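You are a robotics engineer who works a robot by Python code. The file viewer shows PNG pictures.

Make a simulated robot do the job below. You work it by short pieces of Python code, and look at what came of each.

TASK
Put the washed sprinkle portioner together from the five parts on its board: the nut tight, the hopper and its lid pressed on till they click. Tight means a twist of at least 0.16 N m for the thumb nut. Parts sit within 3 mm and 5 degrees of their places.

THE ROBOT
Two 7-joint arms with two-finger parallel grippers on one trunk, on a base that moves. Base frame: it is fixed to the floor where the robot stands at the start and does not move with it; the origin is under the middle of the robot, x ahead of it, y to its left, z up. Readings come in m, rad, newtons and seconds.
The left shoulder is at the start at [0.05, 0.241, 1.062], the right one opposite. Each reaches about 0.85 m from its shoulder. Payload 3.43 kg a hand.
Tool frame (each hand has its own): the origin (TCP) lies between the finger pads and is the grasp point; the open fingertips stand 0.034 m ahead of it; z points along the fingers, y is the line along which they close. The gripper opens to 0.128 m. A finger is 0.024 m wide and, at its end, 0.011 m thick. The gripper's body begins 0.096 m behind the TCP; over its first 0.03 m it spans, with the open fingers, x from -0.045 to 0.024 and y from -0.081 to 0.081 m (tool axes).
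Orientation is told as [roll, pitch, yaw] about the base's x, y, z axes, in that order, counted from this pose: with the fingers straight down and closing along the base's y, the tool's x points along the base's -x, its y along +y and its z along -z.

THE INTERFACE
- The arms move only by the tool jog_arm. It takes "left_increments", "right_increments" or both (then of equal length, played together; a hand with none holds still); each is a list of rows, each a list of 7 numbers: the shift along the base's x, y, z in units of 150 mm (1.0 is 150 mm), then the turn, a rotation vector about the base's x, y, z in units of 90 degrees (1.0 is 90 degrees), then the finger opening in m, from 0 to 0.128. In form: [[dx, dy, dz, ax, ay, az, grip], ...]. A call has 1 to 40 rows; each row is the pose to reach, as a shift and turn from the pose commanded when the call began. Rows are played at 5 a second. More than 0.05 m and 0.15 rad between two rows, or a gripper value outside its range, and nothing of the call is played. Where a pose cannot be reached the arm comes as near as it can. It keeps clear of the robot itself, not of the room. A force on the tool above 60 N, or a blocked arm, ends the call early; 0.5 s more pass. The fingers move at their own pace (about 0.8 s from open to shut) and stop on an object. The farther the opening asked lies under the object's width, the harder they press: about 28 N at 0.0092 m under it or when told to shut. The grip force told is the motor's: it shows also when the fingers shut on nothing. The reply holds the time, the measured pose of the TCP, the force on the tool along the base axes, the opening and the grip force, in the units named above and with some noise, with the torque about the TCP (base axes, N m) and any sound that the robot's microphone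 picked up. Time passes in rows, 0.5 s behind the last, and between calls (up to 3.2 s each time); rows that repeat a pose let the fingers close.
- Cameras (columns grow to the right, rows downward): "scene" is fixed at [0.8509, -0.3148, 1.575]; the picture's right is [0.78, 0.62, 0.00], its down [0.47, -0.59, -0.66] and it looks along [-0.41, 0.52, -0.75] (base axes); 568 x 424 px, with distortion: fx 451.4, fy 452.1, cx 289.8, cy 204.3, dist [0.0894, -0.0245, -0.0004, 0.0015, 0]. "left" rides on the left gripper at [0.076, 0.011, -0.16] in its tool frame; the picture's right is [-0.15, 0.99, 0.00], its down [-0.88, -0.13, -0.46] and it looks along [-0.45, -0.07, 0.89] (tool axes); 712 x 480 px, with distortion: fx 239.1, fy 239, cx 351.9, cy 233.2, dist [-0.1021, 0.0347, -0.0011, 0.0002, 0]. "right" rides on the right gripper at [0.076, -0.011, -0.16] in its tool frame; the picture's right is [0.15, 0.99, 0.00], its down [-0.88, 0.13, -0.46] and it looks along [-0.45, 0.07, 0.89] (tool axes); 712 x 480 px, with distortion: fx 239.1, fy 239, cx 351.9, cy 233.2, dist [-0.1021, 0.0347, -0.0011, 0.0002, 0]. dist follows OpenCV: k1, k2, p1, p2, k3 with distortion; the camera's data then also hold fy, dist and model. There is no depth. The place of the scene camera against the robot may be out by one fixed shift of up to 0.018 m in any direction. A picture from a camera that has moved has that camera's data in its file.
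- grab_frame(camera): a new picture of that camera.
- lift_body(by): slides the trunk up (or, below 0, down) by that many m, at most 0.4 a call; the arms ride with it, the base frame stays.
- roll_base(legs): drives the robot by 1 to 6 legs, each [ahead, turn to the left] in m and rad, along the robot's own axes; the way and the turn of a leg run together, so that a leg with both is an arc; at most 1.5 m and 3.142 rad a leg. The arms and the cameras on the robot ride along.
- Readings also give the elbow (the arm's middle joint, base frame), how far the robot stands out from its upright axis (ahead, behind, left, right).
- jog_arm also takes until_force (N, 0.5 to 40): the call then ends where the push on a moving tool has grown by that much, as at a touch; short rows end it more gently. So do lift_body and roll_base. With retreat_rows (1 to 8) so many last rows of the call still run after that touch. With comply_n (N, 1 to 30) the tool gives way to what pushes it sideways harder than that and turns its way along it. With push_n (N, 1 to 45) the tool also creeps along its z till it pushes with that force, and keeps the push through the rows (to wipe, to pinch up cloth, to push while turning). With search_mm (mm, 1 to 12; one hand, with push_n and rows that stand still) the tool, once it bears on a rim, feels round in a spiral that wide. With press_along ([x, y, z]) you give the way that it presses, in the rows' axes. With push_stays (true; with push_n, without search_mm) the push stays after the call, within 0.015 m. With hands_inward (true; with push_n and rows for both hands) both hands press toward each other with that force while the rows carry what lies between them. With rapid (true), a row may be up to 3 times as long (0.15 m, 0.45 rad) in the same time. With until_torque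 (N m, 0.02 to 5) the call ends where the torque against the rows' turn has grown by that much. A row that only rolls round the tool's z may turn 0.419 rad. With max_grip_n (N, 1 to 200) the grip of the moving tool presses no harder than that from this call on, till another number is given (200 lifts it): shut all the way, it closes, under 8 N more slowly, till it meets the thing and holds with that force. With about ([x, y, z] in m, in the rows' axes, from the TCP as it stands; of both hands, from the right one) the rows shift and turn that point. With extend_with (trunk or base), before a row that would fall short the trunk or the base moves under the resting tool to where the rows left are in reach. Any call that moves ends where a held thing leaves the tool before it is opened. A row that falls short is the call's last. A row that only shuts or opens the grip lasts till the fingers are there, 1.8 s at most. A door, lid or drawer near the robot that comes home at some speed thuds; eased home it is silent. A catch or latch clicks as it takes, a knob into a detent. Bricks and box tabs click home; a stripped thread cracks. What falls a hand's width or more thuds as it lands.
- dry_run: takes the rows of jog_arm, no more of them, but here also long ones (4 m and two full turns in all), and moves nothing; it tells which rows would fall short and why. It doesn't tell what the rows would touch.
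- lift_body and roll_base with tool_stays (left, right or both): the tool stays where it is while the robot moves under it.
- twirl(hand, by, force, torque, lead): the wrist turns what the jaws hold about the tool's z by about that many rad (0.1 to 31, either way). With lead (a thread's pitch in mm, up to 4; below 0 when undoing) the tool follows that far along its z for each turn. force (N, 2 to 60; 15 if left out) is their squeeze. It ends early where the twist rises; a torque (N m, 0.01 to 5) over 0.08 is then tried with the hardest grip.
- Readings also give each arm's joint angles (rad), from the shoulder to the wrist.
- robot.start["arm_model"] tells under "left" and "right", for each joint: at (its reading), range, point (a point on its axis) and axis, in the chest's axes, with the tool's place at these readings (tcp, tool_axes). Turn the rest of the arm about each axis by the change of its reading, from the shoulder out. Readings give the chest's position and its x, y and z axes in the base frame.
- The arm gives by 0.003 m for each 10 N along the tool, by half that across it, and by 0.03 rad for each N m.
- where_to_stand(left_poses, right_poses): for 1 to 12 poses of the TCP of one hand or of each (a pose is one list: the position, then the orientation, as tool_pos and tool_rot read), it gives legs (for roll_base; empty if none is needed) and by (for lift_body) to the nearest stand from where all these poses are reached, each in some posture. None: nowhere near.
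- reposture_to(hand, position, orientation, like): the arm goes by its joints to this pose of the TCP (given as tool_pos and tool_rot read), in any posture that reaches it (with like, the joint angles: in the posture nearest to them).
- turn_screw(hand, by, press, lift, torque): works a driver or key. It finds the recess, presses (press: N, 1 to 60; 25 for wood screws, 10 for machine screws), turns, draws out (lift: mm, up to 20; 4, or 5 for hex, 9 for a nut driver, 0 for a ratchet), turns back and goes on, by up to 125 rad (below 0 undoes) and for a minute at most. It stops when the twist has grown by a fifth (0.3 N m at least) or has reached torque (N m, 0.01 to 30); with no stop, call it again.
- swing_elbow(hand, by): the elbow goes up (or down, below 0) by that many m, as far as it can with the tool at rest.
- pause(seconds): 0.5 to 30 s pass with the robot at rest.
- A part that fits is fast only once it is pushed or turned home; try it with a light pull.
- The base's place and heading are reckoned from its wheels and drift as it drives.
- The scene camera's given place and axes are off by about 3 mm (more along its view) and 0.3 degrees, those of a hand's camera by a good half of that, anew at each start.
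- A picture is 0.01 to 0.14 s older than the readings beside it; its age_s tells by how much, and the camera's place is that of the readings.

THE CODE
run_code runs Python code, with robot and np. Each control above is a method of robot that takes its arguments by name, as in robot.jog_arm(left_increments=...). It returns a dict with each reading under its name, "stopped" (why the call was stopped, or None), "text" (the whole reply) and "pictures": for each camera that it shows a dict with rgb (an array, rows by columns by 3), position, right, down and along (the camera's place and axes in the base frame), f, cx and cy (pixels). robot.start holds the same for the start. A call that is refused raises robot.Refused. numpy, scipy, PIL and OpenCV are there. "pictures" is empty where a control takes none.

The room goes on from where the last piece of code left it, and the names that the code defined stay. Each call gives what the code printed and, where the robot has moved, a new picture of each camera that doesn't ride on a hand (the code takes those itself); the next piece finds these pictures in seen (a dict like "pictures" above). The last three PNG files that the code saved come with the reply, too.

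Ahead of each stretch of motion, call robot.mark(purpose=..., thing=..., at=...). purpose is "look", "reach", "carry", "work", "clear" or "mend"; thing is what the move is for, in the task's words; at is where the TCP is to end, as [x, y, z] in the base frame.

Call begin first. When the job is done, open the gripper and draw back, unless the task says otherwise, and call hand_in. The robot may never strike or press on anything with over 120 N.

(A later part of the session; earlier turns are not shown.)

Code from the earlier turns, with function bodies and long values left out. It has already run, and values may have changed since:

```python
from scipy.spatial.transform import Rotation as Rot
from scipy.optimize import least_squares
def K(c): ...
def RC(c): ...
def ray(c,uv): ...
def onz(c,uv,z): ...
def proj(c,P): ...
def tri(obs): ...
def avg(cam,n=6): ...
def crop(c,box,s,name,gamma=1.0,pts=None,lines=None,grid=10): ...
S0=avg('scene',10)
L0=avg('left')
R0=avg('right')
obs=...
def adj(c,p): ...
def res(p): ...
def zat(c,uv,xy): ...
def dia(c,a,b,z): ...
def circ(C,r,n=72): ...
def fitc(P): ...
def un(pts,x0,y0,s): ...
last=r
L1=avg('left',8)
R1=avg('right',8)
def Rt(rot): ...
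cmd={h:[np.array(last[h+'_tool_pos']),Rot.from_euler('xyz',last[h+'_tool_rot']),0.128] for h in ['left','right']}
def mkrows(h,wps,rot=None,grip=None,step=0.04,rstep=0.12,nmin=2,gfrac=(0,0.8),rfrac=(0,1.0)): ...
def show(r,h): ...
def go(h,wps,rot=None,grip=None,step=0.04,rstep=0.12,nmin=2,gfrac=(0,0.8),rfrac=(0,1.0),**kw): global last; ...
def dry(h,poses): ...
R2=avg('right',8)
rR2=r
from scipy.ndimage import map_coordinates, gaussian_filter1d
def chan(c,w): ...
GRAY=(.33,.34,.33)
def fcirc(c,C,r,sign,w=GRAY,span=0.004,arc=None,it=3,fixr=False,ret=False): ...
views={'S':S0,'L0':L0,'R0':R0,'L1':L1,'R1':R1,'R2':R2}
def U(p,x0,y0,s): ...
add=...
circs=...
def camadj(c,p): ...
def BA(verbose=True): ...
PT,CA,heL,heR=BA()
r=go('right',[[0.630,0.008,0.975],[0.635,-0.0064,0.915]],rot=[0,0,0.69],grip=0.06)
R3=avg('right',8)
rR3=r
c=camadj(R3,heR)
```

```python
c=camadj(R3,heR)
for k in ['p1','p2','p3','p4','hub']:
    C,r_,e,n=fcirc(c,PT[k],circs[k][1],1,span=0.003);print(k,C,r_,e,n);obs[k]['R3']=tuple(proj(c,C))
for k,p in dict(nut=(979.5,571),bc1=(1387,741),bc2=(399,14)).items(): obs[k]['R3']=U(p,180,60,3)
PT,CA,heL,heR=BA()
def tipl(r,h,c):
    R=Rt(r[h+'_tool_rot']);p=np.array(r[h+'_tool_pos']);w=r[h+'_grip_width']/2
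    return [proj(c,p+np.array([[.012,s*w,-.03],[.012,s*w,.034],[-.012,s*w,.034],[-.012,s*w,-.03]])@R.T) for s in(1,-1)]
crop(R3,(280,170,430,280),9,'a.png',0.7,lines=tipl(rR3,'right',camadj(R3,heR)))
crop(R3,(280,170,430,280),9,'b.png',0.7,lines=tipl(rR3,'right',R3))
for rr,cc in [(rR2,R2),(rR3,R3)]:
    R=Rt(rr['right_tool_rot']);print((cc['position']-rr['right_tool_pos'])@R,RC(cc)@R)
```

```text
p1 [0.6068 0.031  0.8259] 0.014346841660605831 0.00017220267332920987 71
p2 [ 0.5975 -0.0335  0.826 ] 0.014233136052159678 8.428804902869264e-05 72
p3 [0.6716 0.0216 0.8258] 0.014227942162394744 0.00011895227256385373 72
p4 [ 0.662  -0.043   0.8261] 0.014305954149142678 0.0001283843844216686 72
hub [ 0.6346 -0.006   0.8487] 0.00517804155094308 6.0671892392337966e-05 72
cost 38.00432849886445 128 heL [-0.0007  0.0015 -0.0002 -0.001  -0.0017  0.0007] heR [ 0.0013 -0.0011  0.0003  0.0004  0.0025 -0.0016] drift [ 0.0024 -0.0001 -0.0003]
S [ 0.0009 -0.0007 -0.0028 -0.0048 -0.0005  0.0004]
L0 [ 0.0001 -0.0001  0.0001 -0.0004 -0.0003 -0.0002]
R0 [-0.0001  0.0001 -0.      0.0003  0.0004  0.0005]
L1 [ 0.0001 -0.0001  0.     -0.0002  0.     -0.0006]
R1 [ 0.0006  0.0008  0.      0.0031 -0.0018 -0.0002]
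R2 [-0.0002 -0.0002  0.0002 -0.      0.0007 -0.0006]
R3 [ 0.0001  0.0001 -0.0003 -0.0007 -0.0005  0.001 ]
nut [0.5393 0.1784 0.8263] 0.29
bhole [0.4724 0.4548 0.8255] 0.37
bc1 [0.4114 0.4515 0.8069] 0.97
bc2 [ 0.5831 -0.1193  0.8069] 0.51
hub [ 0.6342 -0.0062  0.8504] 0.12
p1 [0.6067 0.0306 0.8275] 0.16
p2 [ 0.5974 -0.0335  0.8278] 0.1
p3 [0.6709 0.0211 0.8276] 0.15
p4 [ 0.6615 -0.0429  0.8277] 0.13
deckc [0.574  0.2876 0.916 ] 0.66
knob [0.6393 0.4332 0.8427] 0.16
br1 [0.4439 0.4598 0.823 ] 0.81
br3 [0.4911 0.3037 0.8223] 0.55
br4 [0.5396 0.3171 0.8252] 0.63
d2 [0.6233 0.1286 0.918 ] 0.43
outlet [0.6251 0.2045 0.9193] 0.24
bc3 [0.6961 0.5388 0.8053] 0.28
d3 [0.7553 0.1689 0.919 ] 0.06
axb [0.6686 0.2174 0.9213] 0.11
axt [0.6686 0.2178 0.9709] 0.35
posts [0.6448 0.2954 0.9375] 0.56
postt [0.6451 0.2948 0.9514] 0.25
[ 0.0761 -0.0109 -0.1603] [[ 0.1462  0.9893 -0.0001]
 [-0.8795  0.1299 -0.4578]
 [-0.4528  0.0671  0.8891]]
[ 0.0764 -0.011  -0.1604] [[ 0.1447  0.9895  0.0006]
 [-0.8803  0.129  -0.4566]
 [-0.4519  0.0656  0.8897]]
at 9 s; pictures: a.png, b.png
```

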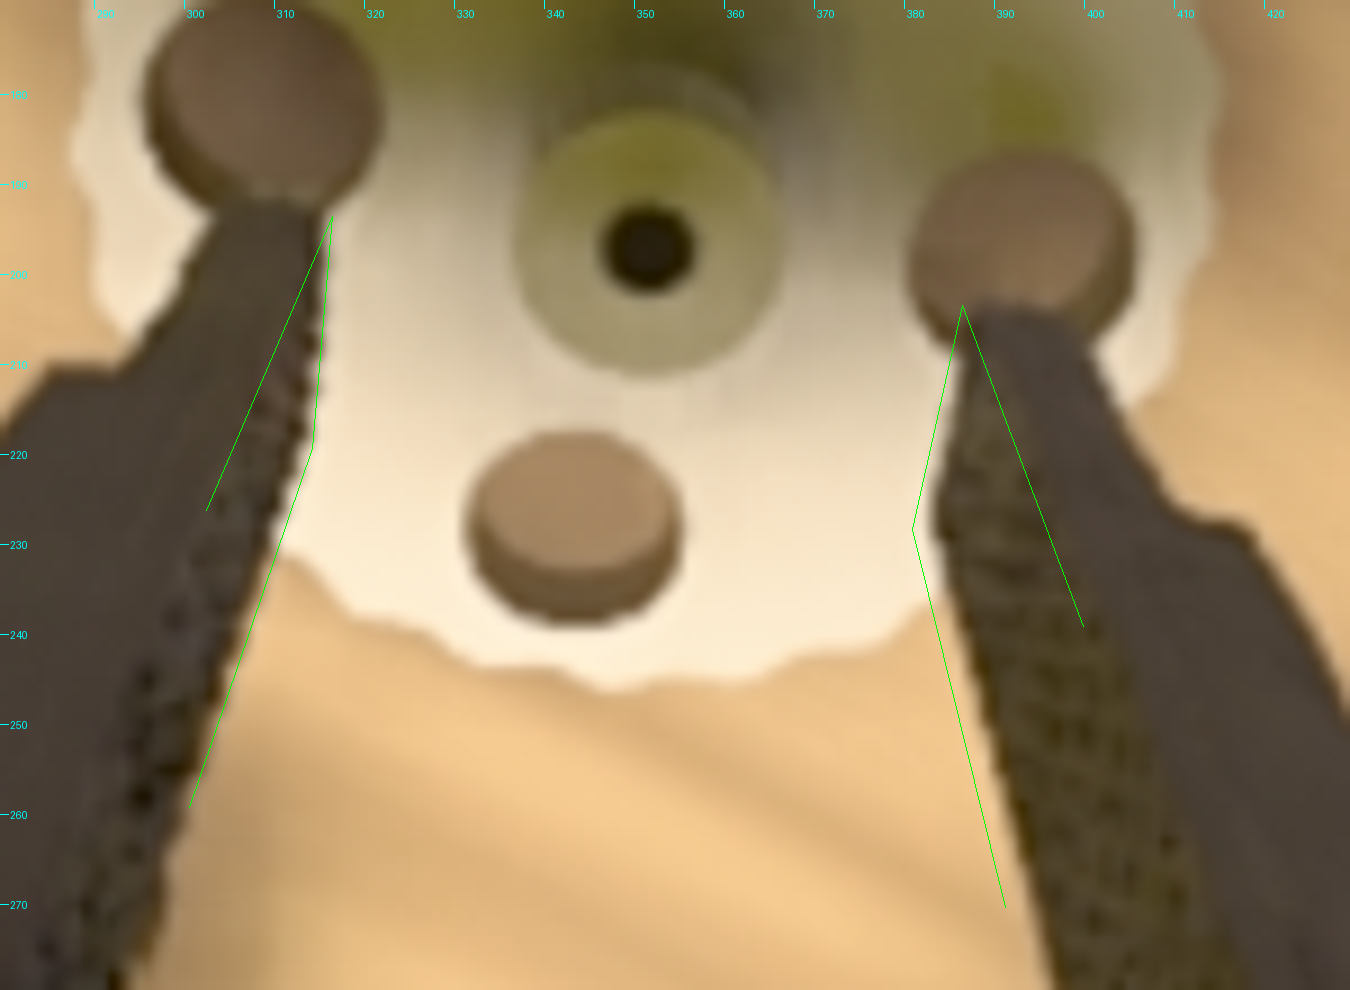

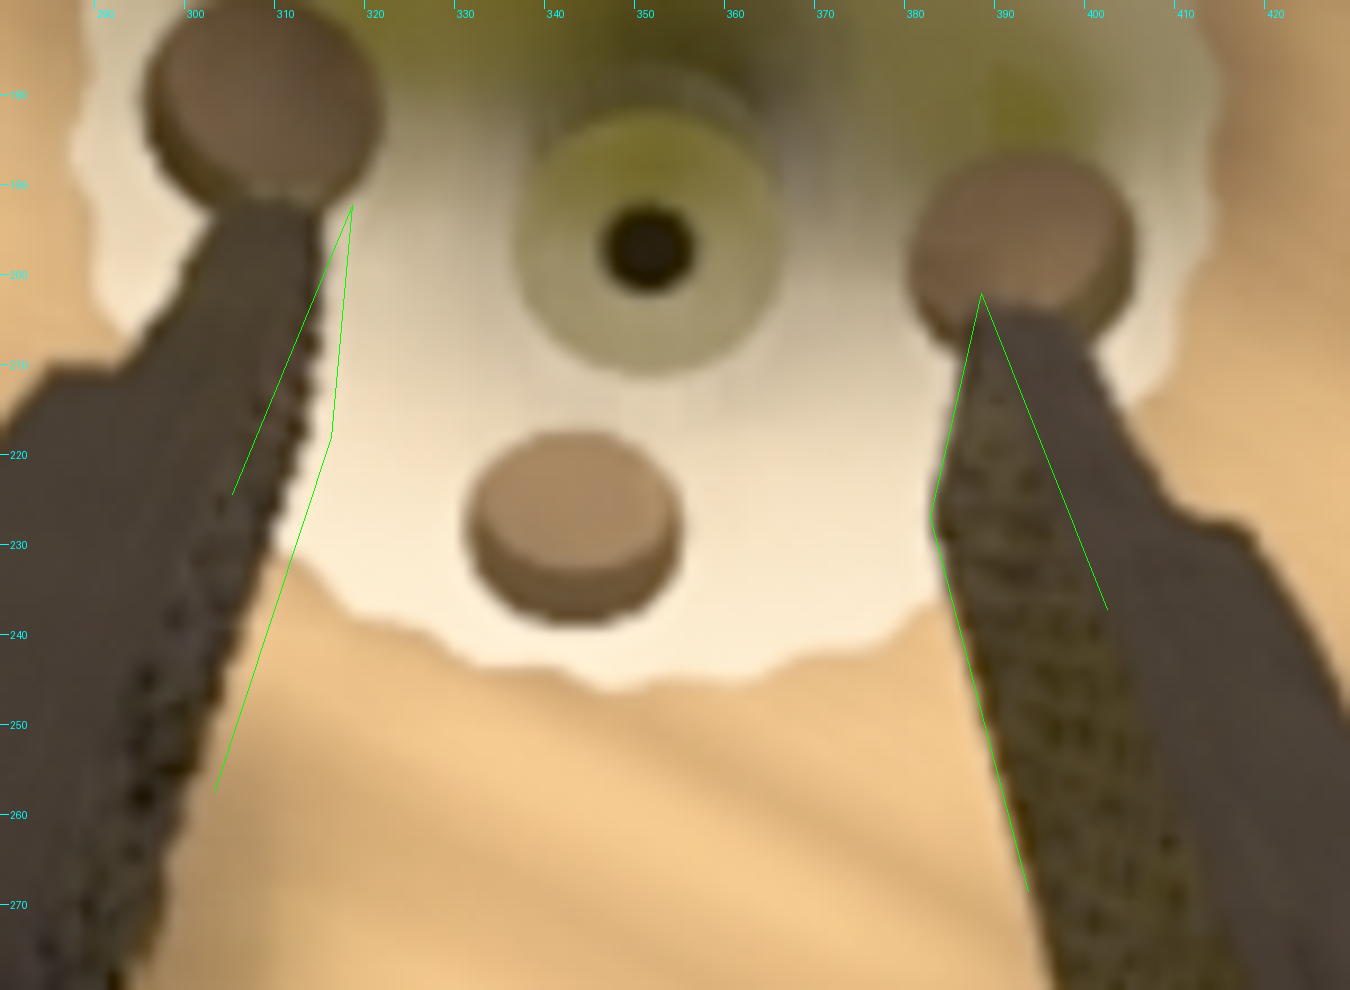

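```python
def go(h,wps,rot=None,grip=None,step=0.04,rstep=0.12,nmin=2,gfrac=(0,0.8),rfrac=(0,1.0),first=None,then=None,hold=0,**kw):
    global last
    pre=[]
    if first is not None:
        pre=[[0,0,0,0,0,0,first]];cmd[h][2]=first
    rows,end=mkrows(h,wps,rot,grip,step,rstep,nmin,gfrac,rfrac)
    if then is not None:
        rows.append(rows[-1][:6]+[then]);end[2]=then
    rows=pre+rows+[rows[-1]]*hold
    r=robot.jog_arm(**{h+'_increments':rows},**kw); last=r
    cmd[h]=end
    if r['stopped']: cmd[h][0]=np.array(r[h+'_tool_pos'])
    show(r,h); return r
cmd['right'][0]=np.array([0.6373,-0.005,0.9136]);cmd['right'][1]=Rot.from_euler('xyz',[0.002,0.002,0.695])
r=go('right',[[0.6342,-0.0062,0.8655]],rot=[0,0,0.69],grip=0.048,step=0.018,then=0.0)
R4=avg('right',6);rR4=r
c=camadj(R4,heR)
crop(R4,(240,110,480,300),5,'a.png',0.7,grid=20,pts=proj(c,list(PT.values())))
print(fcirc(c,PT['hub'],.0052,1,span=0.003))
```

```text
t 10.6 stopped: None
   tool_pos [0.633, -0.0066, 0.8663]
   tool_rot [-0.007, -0.004, 0.688]
   contact_force [-0.8, 0.2, 0.3]
   torque [0.05, -0.07, 0.01]
   grip_width 0.0294
   gripper_force 27.9
   joint angles [1.723, 0.885, -2.026, 2.068, -1.656, 1.232, -2.302]
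   elbow [0.6009, -0.2855, 1.2054]
  > right joints allow a turn about the tool's z of: [5.236, -0.698]
  > chest position: [0.1942, 0.0655, 1.1811]
(array([ 0.6347, -0.006 ,  0.8504]), np.float64(0.0052147395638531165), np.float64(6.729451146653565e-05), 72)
at 11 s; pictures: scene, a.png
```

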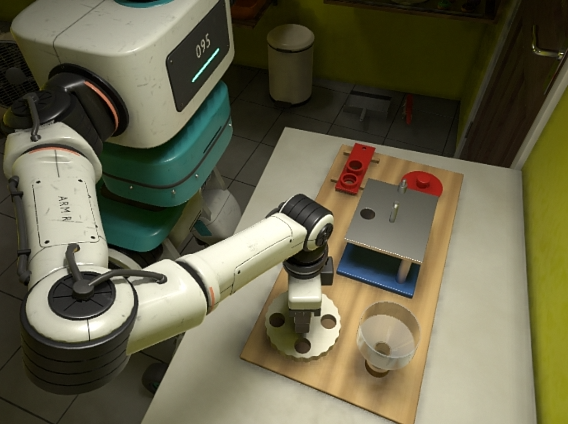

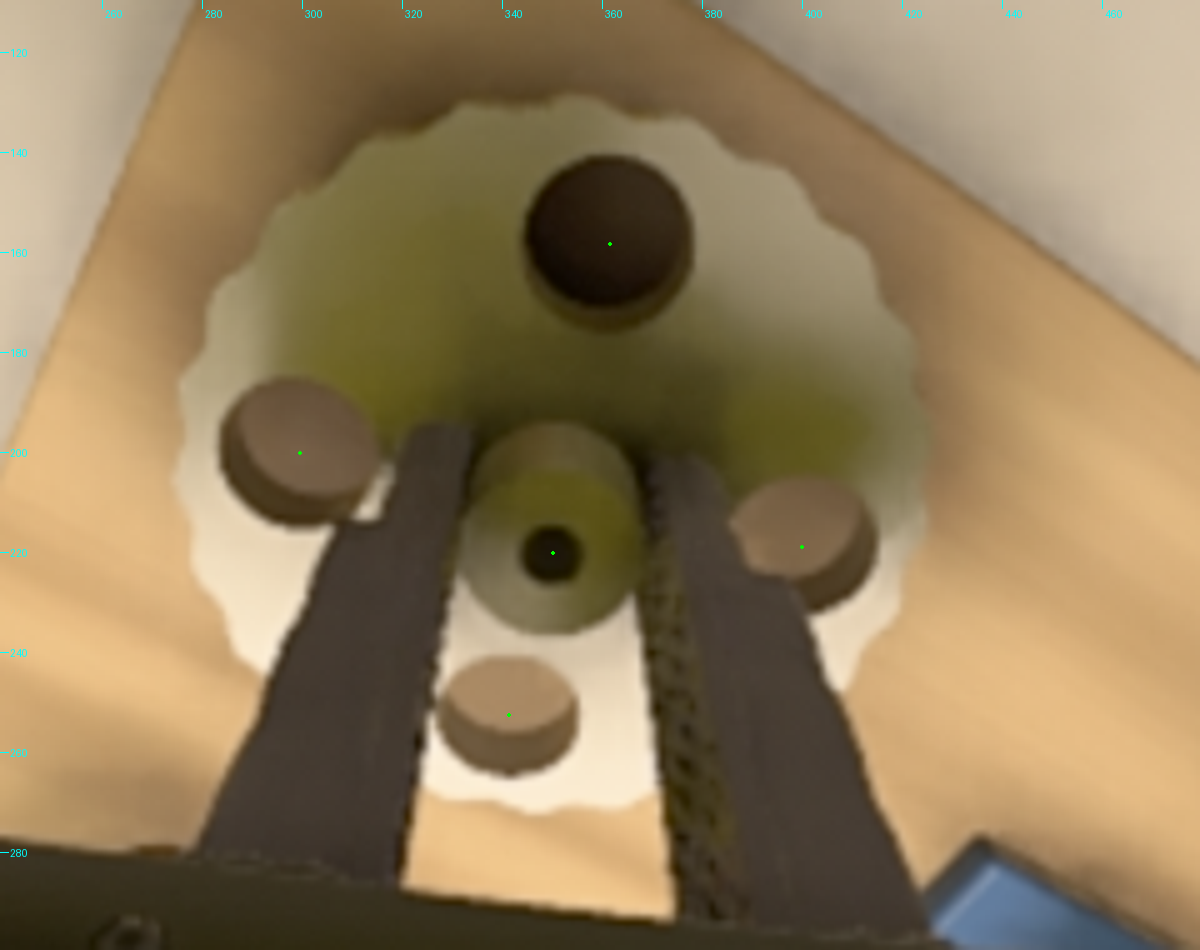

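```python
c=camadj(R4,heR)
for k in ['p1','p2','p3','p4','hub']:
    C,r_,e,n=fcirc(c,PT[k],circs[k][1],1,span=0.002);obs[k]['R4']=tuple(proj(c,C))
views['R4']=R4
robot.mark(purpose='carry',thing='metering wheel onto the axle',at=[0.667,0.217,0.976])
r=go('right',[[0.634,-0.005,0.93],[0.637,0.02,1.02],[0.65,0.11,1.055],[0.667,0.217,1.04]],rot=[-0.003,-0.002,0.34],rfrac=(0.15,1))
R5=avg('right',6);rR5=r;S5=avg('scene',8);L5=avg('left',6)
c=camadj(R5,heR)
crop(R5,(200,60,560,320),4,'a.png',0.7,grid=20,pts=proj(c,list(PT.values())))
crop(S5,(330,120,470,270),8,'b.png',0.8,pts=proj(CA['S'],list(PT.values())))
crop(L5,(110,160,300,310),6,'c.png',0.9,pts=proj(camadj(L5,heL),list(PT.values())))
```

```text
t 13.8 stopped: None
   tool_pos [0.667, 0.2169, 1.0421]
   tool_rot [-0.006, -0.004, 0.342]
   contact_force [0.9, -0.5, -2.5]
   torque [-0.02, -0.03, -0.03]
   grip_width 0.0294
   gripper_force 28.7
   joint angles [1.92, 0.176, -1.78, 1.318, -1.208, 1.525, -2.035]
   elbow [0.6104, -0.0786, 1.2834]
  > right joints allow a turn about the tool's z of: [5.411, -0.873]
  > chest position: [0.1946, 0.0641, 1.1831]
at 14 s; pictures: scene, a.png, b.png, c.png
```

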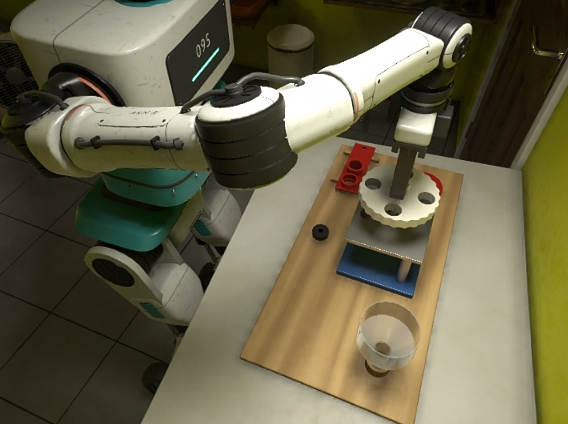

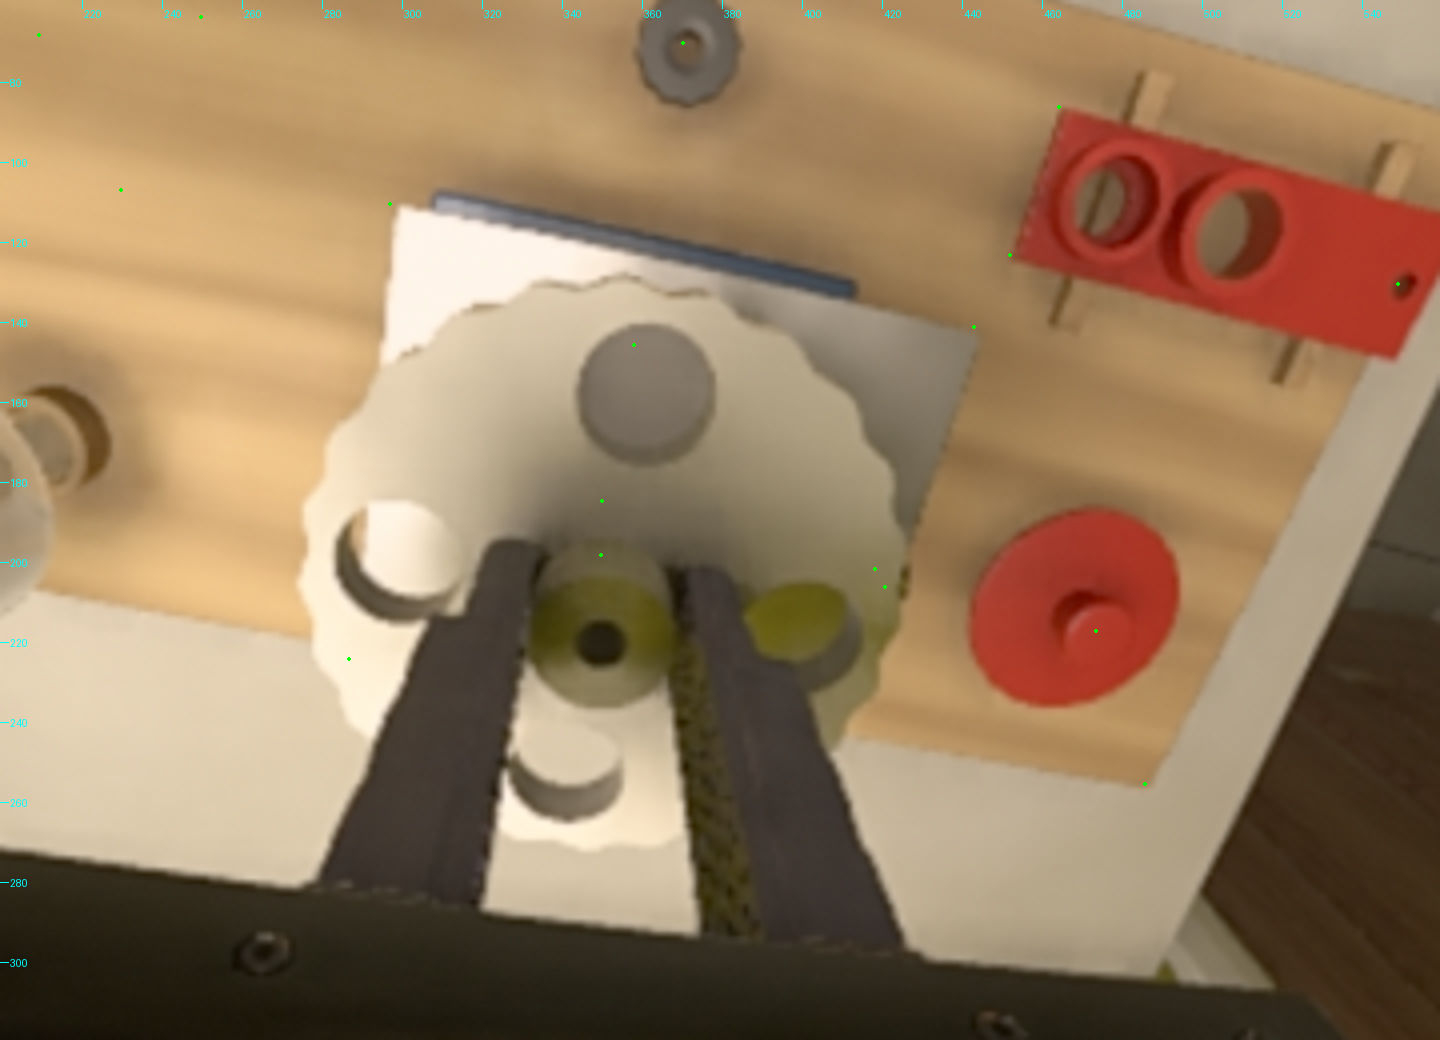

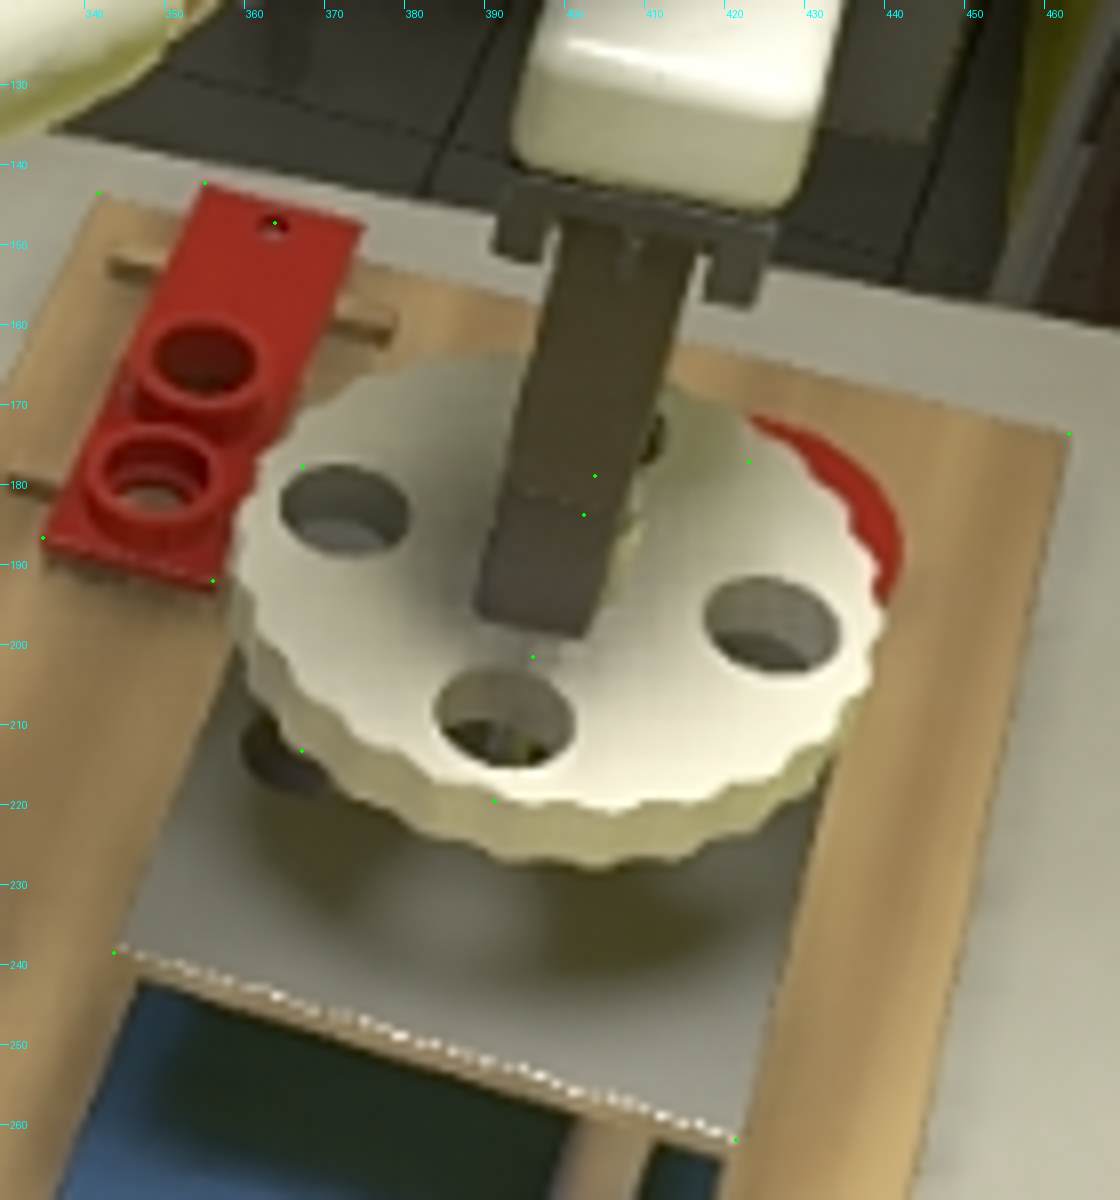

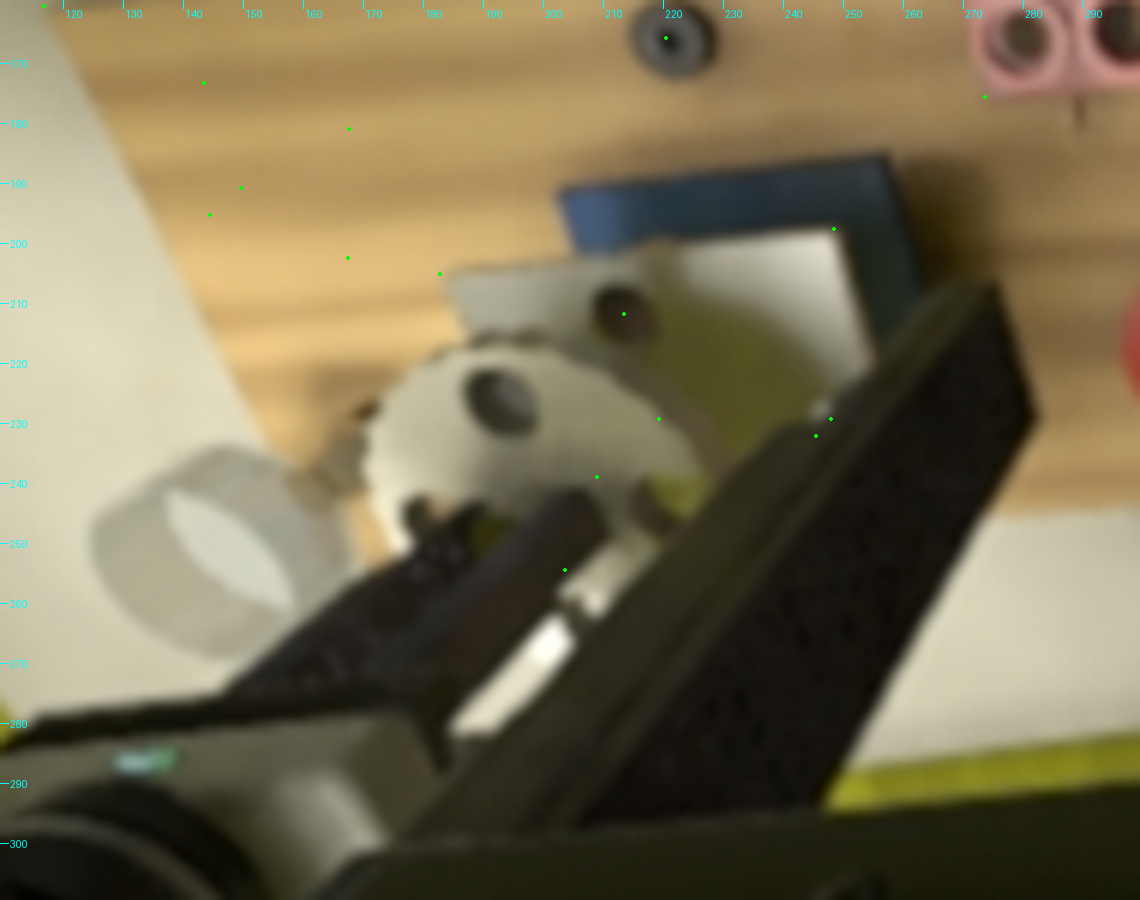

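```python
def fline(c,A,B,t0,t1,sign=0,w=GRAY,span=0.005,n=20):
    I=chan(c,w);A=np.array(A,float);B=np.array(B,float);B[2]=A[2];d=(B-A)/np.linalg.norm(B-A);nn=np.array([-d[1],d[0],0]);pts=[]
    for t in np.linspace(t0,t1,n):
        P=A+(B-A)*t+np.linspace(-span,span,41)[:,None]*nn;uv=proj(c,P)
        g=gaussian_filter1d(map_coordinates(I,[uv[:,1],uv[:,0]],order=1,mode='nearest'),3,order=1,mode='nearest');g=np.abs(g) if sign==0 else g*sign
        i=np.argmax(g);ww=np.clip(g-0.7*g[i],0,None)*(abs(np.arange(41)-i)<9);pts.append((P*ww[:,None]).sum(0)/ww.sum())
    pts=np.array(pts);x=(pts-A)@d;y=(pts-A)@nn
    s=least_squares(lambda q:q[0]+q[1]*x-y,[np.median(y),0],loss='cauchy',f_scale=.0003)
    return A+s.x[0]*nn,d+s.x[1]*nn,np.median(abs(s.fun))
def isect(a,b):
    t=np.linalg.solve(np.c_[a[1][:2],-b[1][:2]],b[0][:2]-a[0][:2]);return a[0]+t[0]*a[1]
views['R5']=R5
for k,p in dict(nut=(688,47),bhole=(1406,286),bc3=(1150,787),br3=(1062,107),br4=(1013,259),deckc=(981,334),d2=(397,205),knob=(1102,637)).items(): obs[k]['R5']=U(p,200,60,4)
c=camadj(R5,heR)
T4=(Rt(rR4['right_tool_rot']),np.array(rR4['right_tool_pos']));T5=(Rt(rR5['right_tool_rot']),np.array(rR5['right_tool_pos']))
for k in ['p1','p2','p3','p4','hub']:
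    Q=T5[0]@(T4[0].T@(PT[k]-T4[1]))+T5[1]
    a=fcirc(c,Q,circs[k][1],0,span=0.002);print(k,Q,a)
    if k in('p2','p3','p4'):
        b=fcirc(dict(CA['S'],rgb=S5['rgb']),Q,.0142,1,span=0.003);print('   S',b)
        obs['q'+k]={'R5':obs[k]['R4'],'S':tuple(proj(CA['S'],b[0]))};circs['q'+k]=circs[k]
    print('   px diff',proj(c,a[0])-obs[k]['R4'])
PT,CA,heL,heR=BA()
wc=(PT['qp2']+PT['qp3'])/2
print('wheel centre',wc,onz(CA['R5'],obs['hub']['R4'],wc[2]+0.0227))
crop(S0,(380,170,415,228),20,'a.png',1,lines=[proj(CA['S'],circ(PT[k],rr)) for k,rr in [('axb',.005),('axt',.004),('posts',.008),('postt',.003)]])
crop(R2,(355,250,430,300),18,'b.png',1,lines=[proj(CA['R2'],circ(PT[k],rr)) for k,rr in [('axb',.005),('axt',.004),('posts',.008),('postt',.003)]])
crop(L1,(195,200,250,250),18,'c.png',1.5,lines=[proj(CA['L1'],circ(PT[k],rr)) for k,rr in [('axb',.005),('axt',.004),('posts',.008),('postt',.003)]])
```

```text
p1 [0.6549 0.2608 1.0033] (array([0.6547, 0.2625, 1.0033]), np.float64(0.014015470044364622), np.float64(0.0003495712324872915), 70)
   px diff [0.2088 0.1848]
p2 [0.6244 0.2037 1.0036] (array([0.6243, 0.2054, 1.0036]), np.float64(0.014252765761934197), np.float64(8.678341207603735e-05), 72)
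   S (array([0.6256, 0.2012, 1.0036]), np.float64(0.014148024914463101), np.float64(0.00016584506246631204), 72)
   px diff [ 0.0046 -0.0061]
p3 [0.712  0.2302 1.0034] (array([0.7117, 0.2316, 1.0034]), np.float64(0.014203199086652936), np.float64(0.0002292231095859217), 72)
   S (array([0.713 , 0.2277, 1.0034]), np.float64(0.014036381286645548), np.float64(0.00015810563041621095), 72)
   px diff [-0.1313 -0.1035]
p4 [0.6815 0.1731 1.0035] (array([0.681 , 0.1748, 1.0035]), np.float64(0.0142239025041959), np.float64(0.000161603565294521), 71)
   S (array([0.6823, 0.171 , 1.0035]), np.float64(0.014088261782758155), np.float64(0.00019012165744264082), 72)
   px diff [ 0.061  -0.0379]
hub [0.6683 0.2169 1.0262] (array([0.668 , 0.2184, 1.0262]), np.float64(0.005152269889050799), np.float64(8.133969011968334e-05), 72)
   px diff [-0.0226 -0.0038]
cost 46.447873403910734 157 heL [-0.0006  0.0022 -0.0003 -0.0015 -0.0015  0.0004] heR [ 0.0007 -0.0008  0.0007 -0.0003  0.0022 -0.0022] drift [0.0023 0.0003 0.    ]
S [ 0.0024 -0.0018 -0.0013 -0.0049 -0.0012  0.0008]
L0 [ 0.0001 -0.0001  0.0001 -0.0005 -0.0005 -0.0002]
R0 [-0.0001  0.0001  0.      0.0007  0.0003  0.0005]
L1 [ 0.0001  0.      0.      0.0001  0.0001 -0.0004]
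R1 [ 0.0004  0.001   0.0004  0.0039 -0.0016 -0.    ]
R2 [-0.0002 -0.      0.0004  0.0006  0.0006 -0.0003]
R3 [ 0.0002  0.0002 -0.0002 -0.0004 -0.0008  0.0011]
R4 [-0.0001  0.0001 -0.0001  0.      0.0003 -0.0002]
R5 [ 0.     -0.0004 -0.0002 -0.0017 -0.     -0.0001]
nut [0.5404 0.1789 0.8258] 0.32
bhole [0.4731 0.4554 0.8256] 0.45
bc1 [0.4122 0.4521 0.8064] 0.97
bc2 [ 0.5843 -0.1193  0.8062] 0.5
hub [ 0.6355 -0.006   0.85  ] 0.14
p1 [0.6079 0.0308 0.827 ] 0.17
p2 [ 0.5987 -0.0334  0.8273] 0.13
p3 [0.6722 0.0214 0.8272] 0.16
p4 [ 0.6629 -0.0428  0.8272] 0.1
deckc [0.5754 0.2885 0.9162] 0.83
knob [0.6407 0.4344 0.8429] 0.39
br1 [0.4447 0.4604 0.8226] 0.8
br3 [0.492  0.3037 0.822 ] 0.72
br4 [0.5409 0.3175 0.8246] 0.72
d2 [0.6239 0.129  0.9178] 0.5
outlet [0.6262 0.2049 0.9191] 0.18
bc3 [0.697  0.5398 0.8054] 0.31
d3 [0.7566 0.1694 0.9188] 0.12
axb [0.6697 0.2179 0.9212] 0.06
axt [0.6697 0.2183 0.9708] 0.27
posts [0.6458 0.296  0.9373] 0.65
postt [0.6462 0.2955 0.9512] 0.34
qp2 [0.6255 0.2045 1.0007] 0.06
qp3 [0.7137 0.231  1.001 ] 0.09
qp4 [0.6828 0.1735 1.0012] 0.06
wheel centre [0.6696 0.2177 1.0008] [0.6697 0.2178 1.0235]
at 14 s; pictures: a.png, b.png, c.png
```

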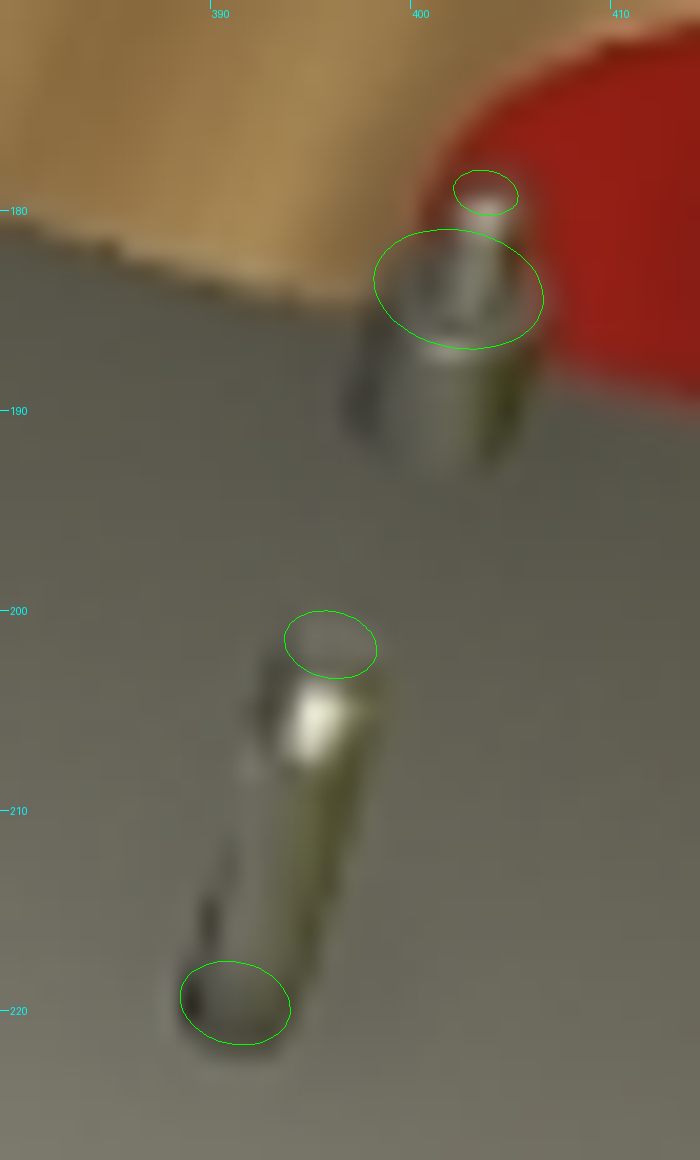

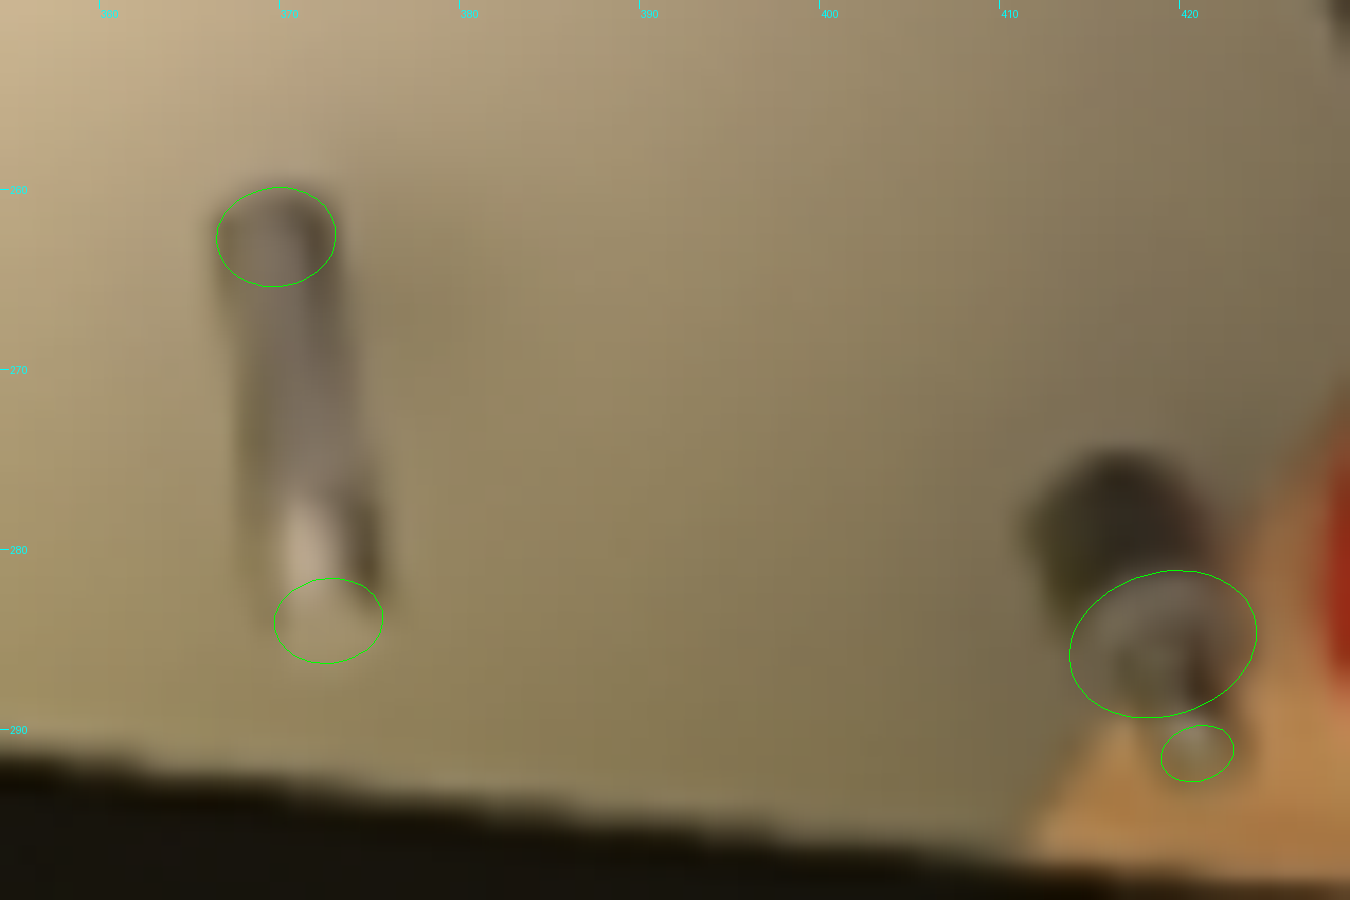

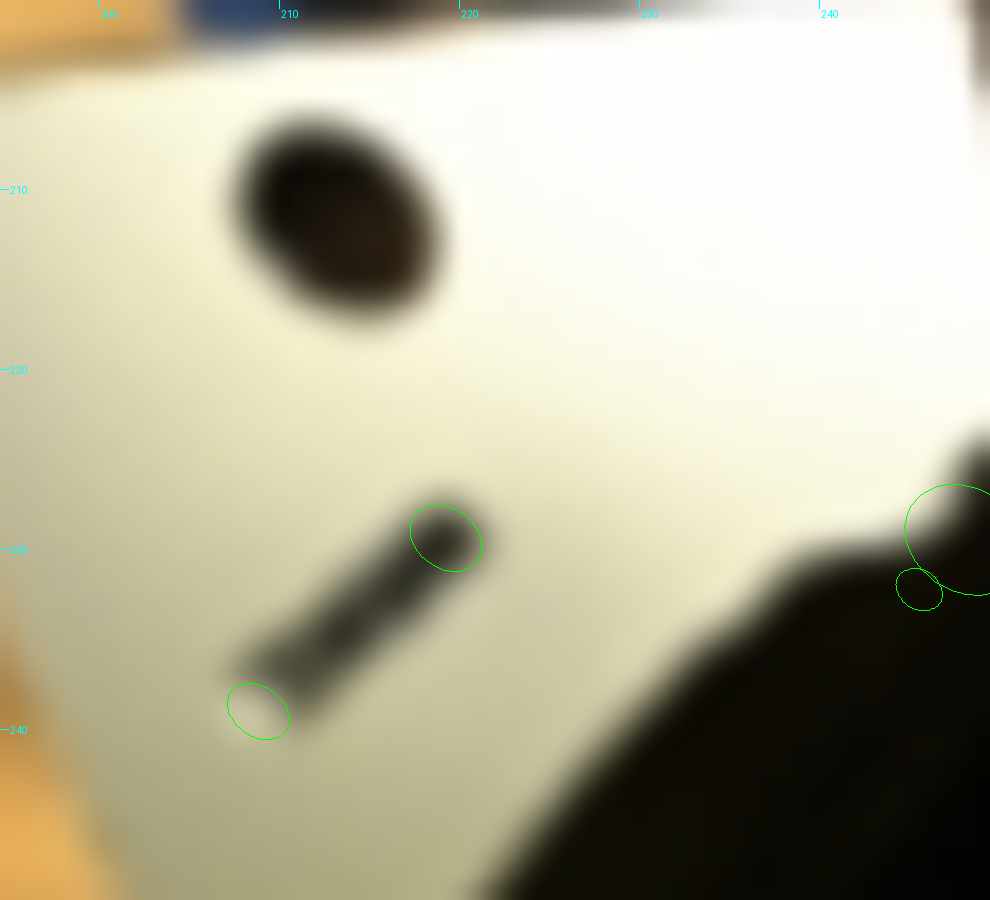

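```python
r=go('right',[[0.6672,0.2172,0.967]],step=0.008,until_force=6)
R6=avg('right',6);rR6=r;S6=avg('scene',6)
crop(R6,(200,60,560,320),4,'a.png',0.7,grid=20,pts=proj(camadj(R6,heR),list(PT.values())))
crop(S6,(330,140,470,280),7,'b.png',0.8)
```

```text
t 15.5 stopped: stopped in row 5 (right hand): the force on the tool changed by as much as was asked; the commanded pose now lies on the row's line, as far along as the tool got
   tool_pos [0.6683, 0.2169, 1.0274]
   tool_rot [-0.006, -0.004, 0.342]
   contact_force [-0.7, 0.6, -2.0]
   torque [-0.02, -0.03, -0.02]
   grip_width 0.0294
   gripper_force 27.8
   joint angles [1.899, 0.182, -1.789, 1.333, -1.225, 1.504, -2.026]
   elbow [0.6171, -0.0783, 1.2782]
  > right joints allow a turn about the tool's z of: [5.411, -0.873]
  > chest position: [0.1945, 0.064, 1.183]
  > stopped in row 5 (right hand): the force on the tool changed by as much as was asked; the commanded pose now lies on the row's line, as far along as the tool got
at 15 s; pictures: scene, a.png, b.png
```

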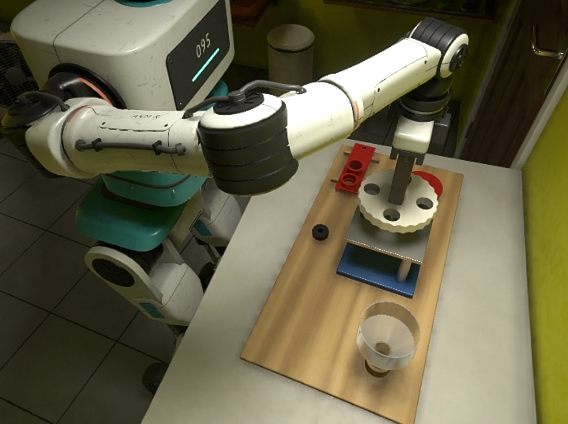

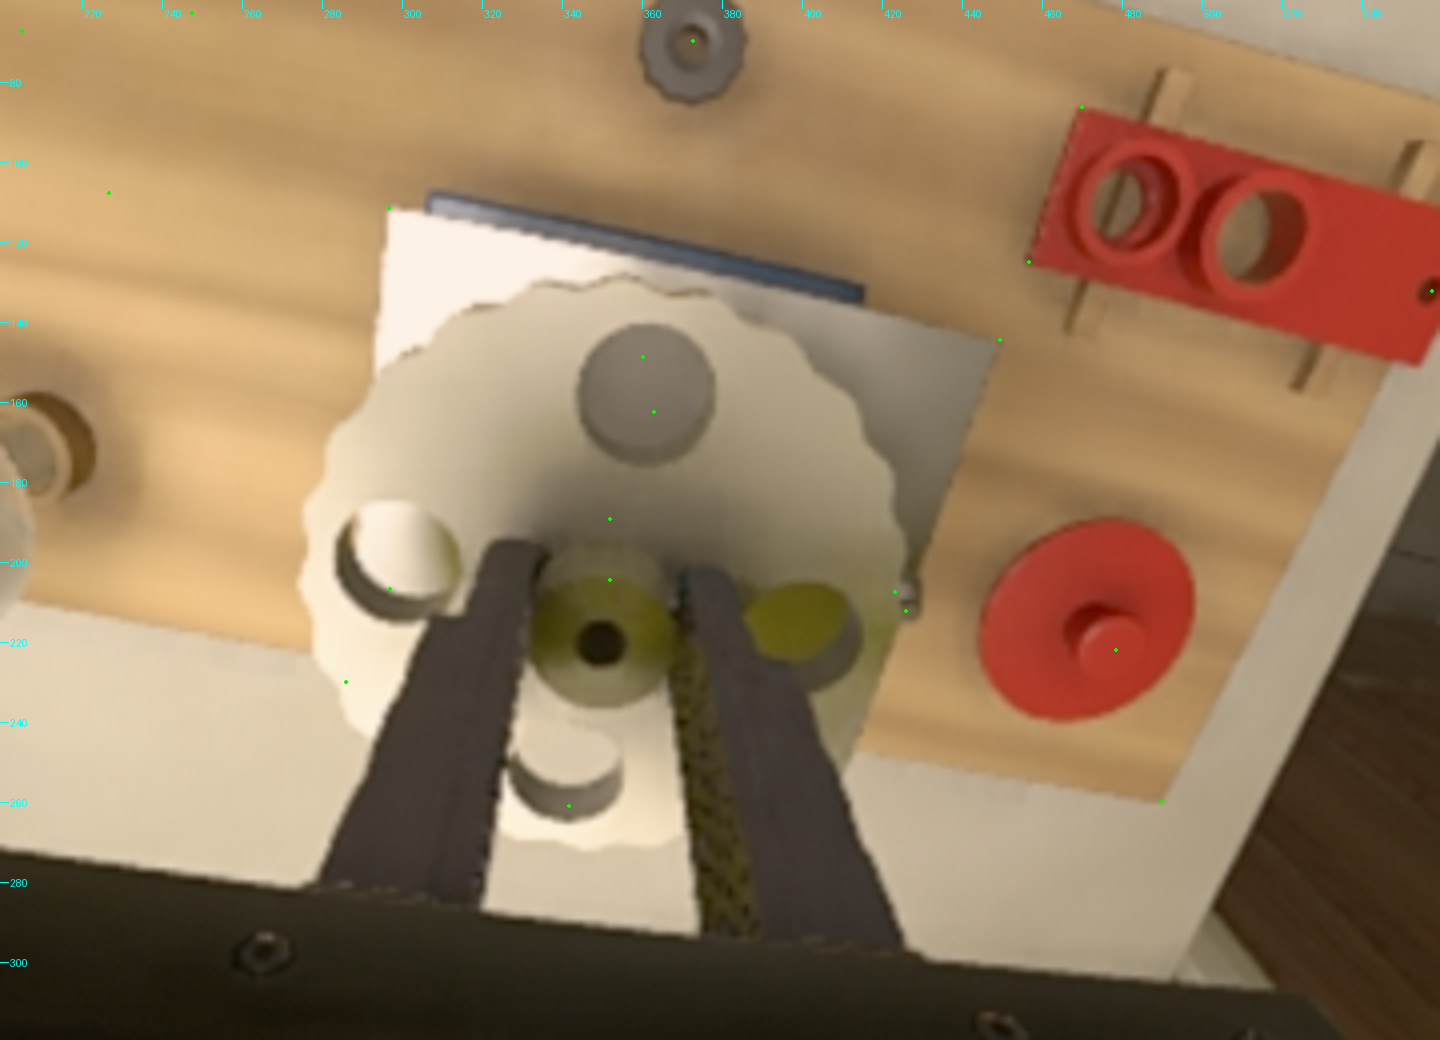

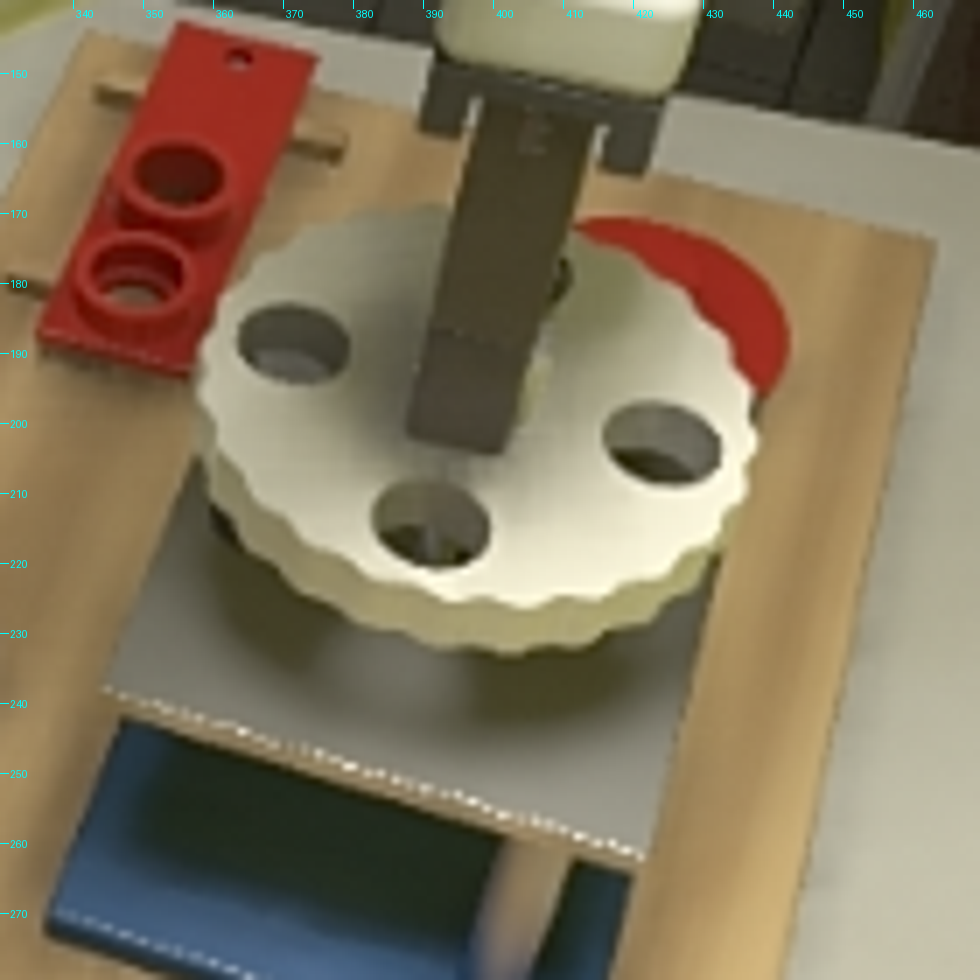

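```python
views['R6']=R6
for k,p in dict(nut=(692,44),bhole=(1430,291),bc3=(1163,803),br3=(1079,106),br4=(1029,262),deckc=(1000,342),d2=(387,207),knob=(1114,651),postt=(909,610)).items(): obs[k]['R6']=U(p,200,60,4)
for k in ['p2','p3','p4']:
    Q=PT['q'+k]+[0.001,0,-0.0147]
    b=fcirc(dict(CA['S'],rgb=S6['rgb']),Q,.0142,1,span=0.003);print('   S',b)
    obs['r'+k]={'R6':obs[k]['R4'],'S':tuple(proj(CA['S'],b[0]))};circs['r'+k]=circs[k]
obs['axb']['S']=(391.2,220.1);obs['axt']['S']=(395.9,201.9);obs['axt']['R2']=(372.6,284.1);obs['axb']['R2']=(369.8,262.8);obs['axb']['L1']=(219.2,229.5)
PT,CA,heL,heR=BA()
wc=(PT['rp2']+PT['rp3'])/2
print('wheel centre',wc,onz(CA['R6'],obs['hub']['R4'],wc[2]+0.0227),onz(CA['R6'],obs['hub']['R4'],PT['hub'][2]+1.0274-0.8663))
```

```text
S (array([0.6248, 0.2054, 0.986 ]), np.float64(0.014308799808745751), np.float64(0.00021631607283173135), 72)
   S (array([0.7131, 0.232 , 0.9863]), np.float64(0.01414524669410387), np.float64(0.00021723801103822743), 72)
   S (array([0.6822, 0.1745, 0.9865]), np.float64(0.014203325660018244), np.float64(0.00019074940218649639), 72)
cost 50.1559367615163 180 heL [-0.0006  0.002  -0.0003 -0.0016 -0.0015  0.0004] heR [ 0.0007 -0.0008  0.0007  0.0001  0.0022 -0.0022] drift [0.0025 0.0003 0.0001]
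S [ 0.0014 -0.0021 -0.0018 -0.0043 -0.0018  0.0005]
L0 [ 0.0001 -0.0001  0.0001 -0.0005 -0.0005 -0.0002]
R0 [-0.0001  0.0001  0.      0.0007  0.0003  0.0005]
L1 [ 0.0001  0.      0.      0.0001  0.0001 -0.0004]
R1 [ 0.0004  0.0009  0.0003  0.004  -0.0018 -0.    ]
R2 [-0.0003 -0.      0.0004  0.0005  0.0005 -0.0002]
R3 [ 0.0002  0.0002 -0.0002 -0.0004 -0.0008  0.001 ]
R4 [-0.0001  0.     -0.0001  0.      0.0002 -0.0002]
R5 [-0.     -0.0006 -0.0003 -0.0015 -0.0002 -0.0003]
R6 [ 0.0001  0.0001  0.0001 -0.0001  0.0005  0.0002]
nut [0.5405 0.1789 0.8257] 0.53
bhole [0.4731 0.4553 0.8255] 0.4
bc1 [0.4122 0.452  0.8064] 0.97
bc2 [ 0.5843 -0.1193  0.8064] 0.52
hub [ 0.6354 -0.006   0.85  ] 0.13
p1 [0.6078 0.0308 0.8271] 0.17
p2 [ 0.5986 -0.0334  0.8274] 0.12
p3 [0.6721 0.0214 0.8273] 0.16
p4 [ 0.6628 -0.0428  0.8273] 0.11
deckc [0.5755 0.2886 0.9163] 0.87
knob [0.641  0.4343 0.8429] 0.5
br1 [0.4447 0.4603 0.8226] 0.8
br3 [0.4919 0.3034 0.8219] 0.79
br4 [0.5408 0.3175 0.8247] 0.71
d2 [0.6238 0.1288 0.918 ] 0.53
outlet [0.6261 0.2048 0.9192] 0.19
bc3 [0.6969 0.5398 0.8058] 0.37
d3 [0.7564 0.1693 0.9188] 0.1
axb [0.6699 0.2177 0.9209] 0.23
axt [0.6696 0.2179 0.9711] 0.13
posts [0.6457 0.2959 0.9373] 0.64
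postt [0.6458 0.2964 0.9505] 0.59
qp2 [0.6254 0.2043 1.0007] 0.11
qp3 [0.7135 0.2308 1.0011] 0.13
qp4 [0.6826 0.1733 1.0013] 0.01
rp2 [0.6254 0.2033 0.988 ] 0.04
rp3 [0.7133 0.2299 0.9883] 0.05
rp4 [0.6824 0.1725 0.9885] 0.11
wheel centre [0.6693 0.2166 0.9881] [0.6693 0.2165 1.0108] [0.6692 0.2165 1.0111]
at 15 s; pictures: none, as the robot has not moved
```

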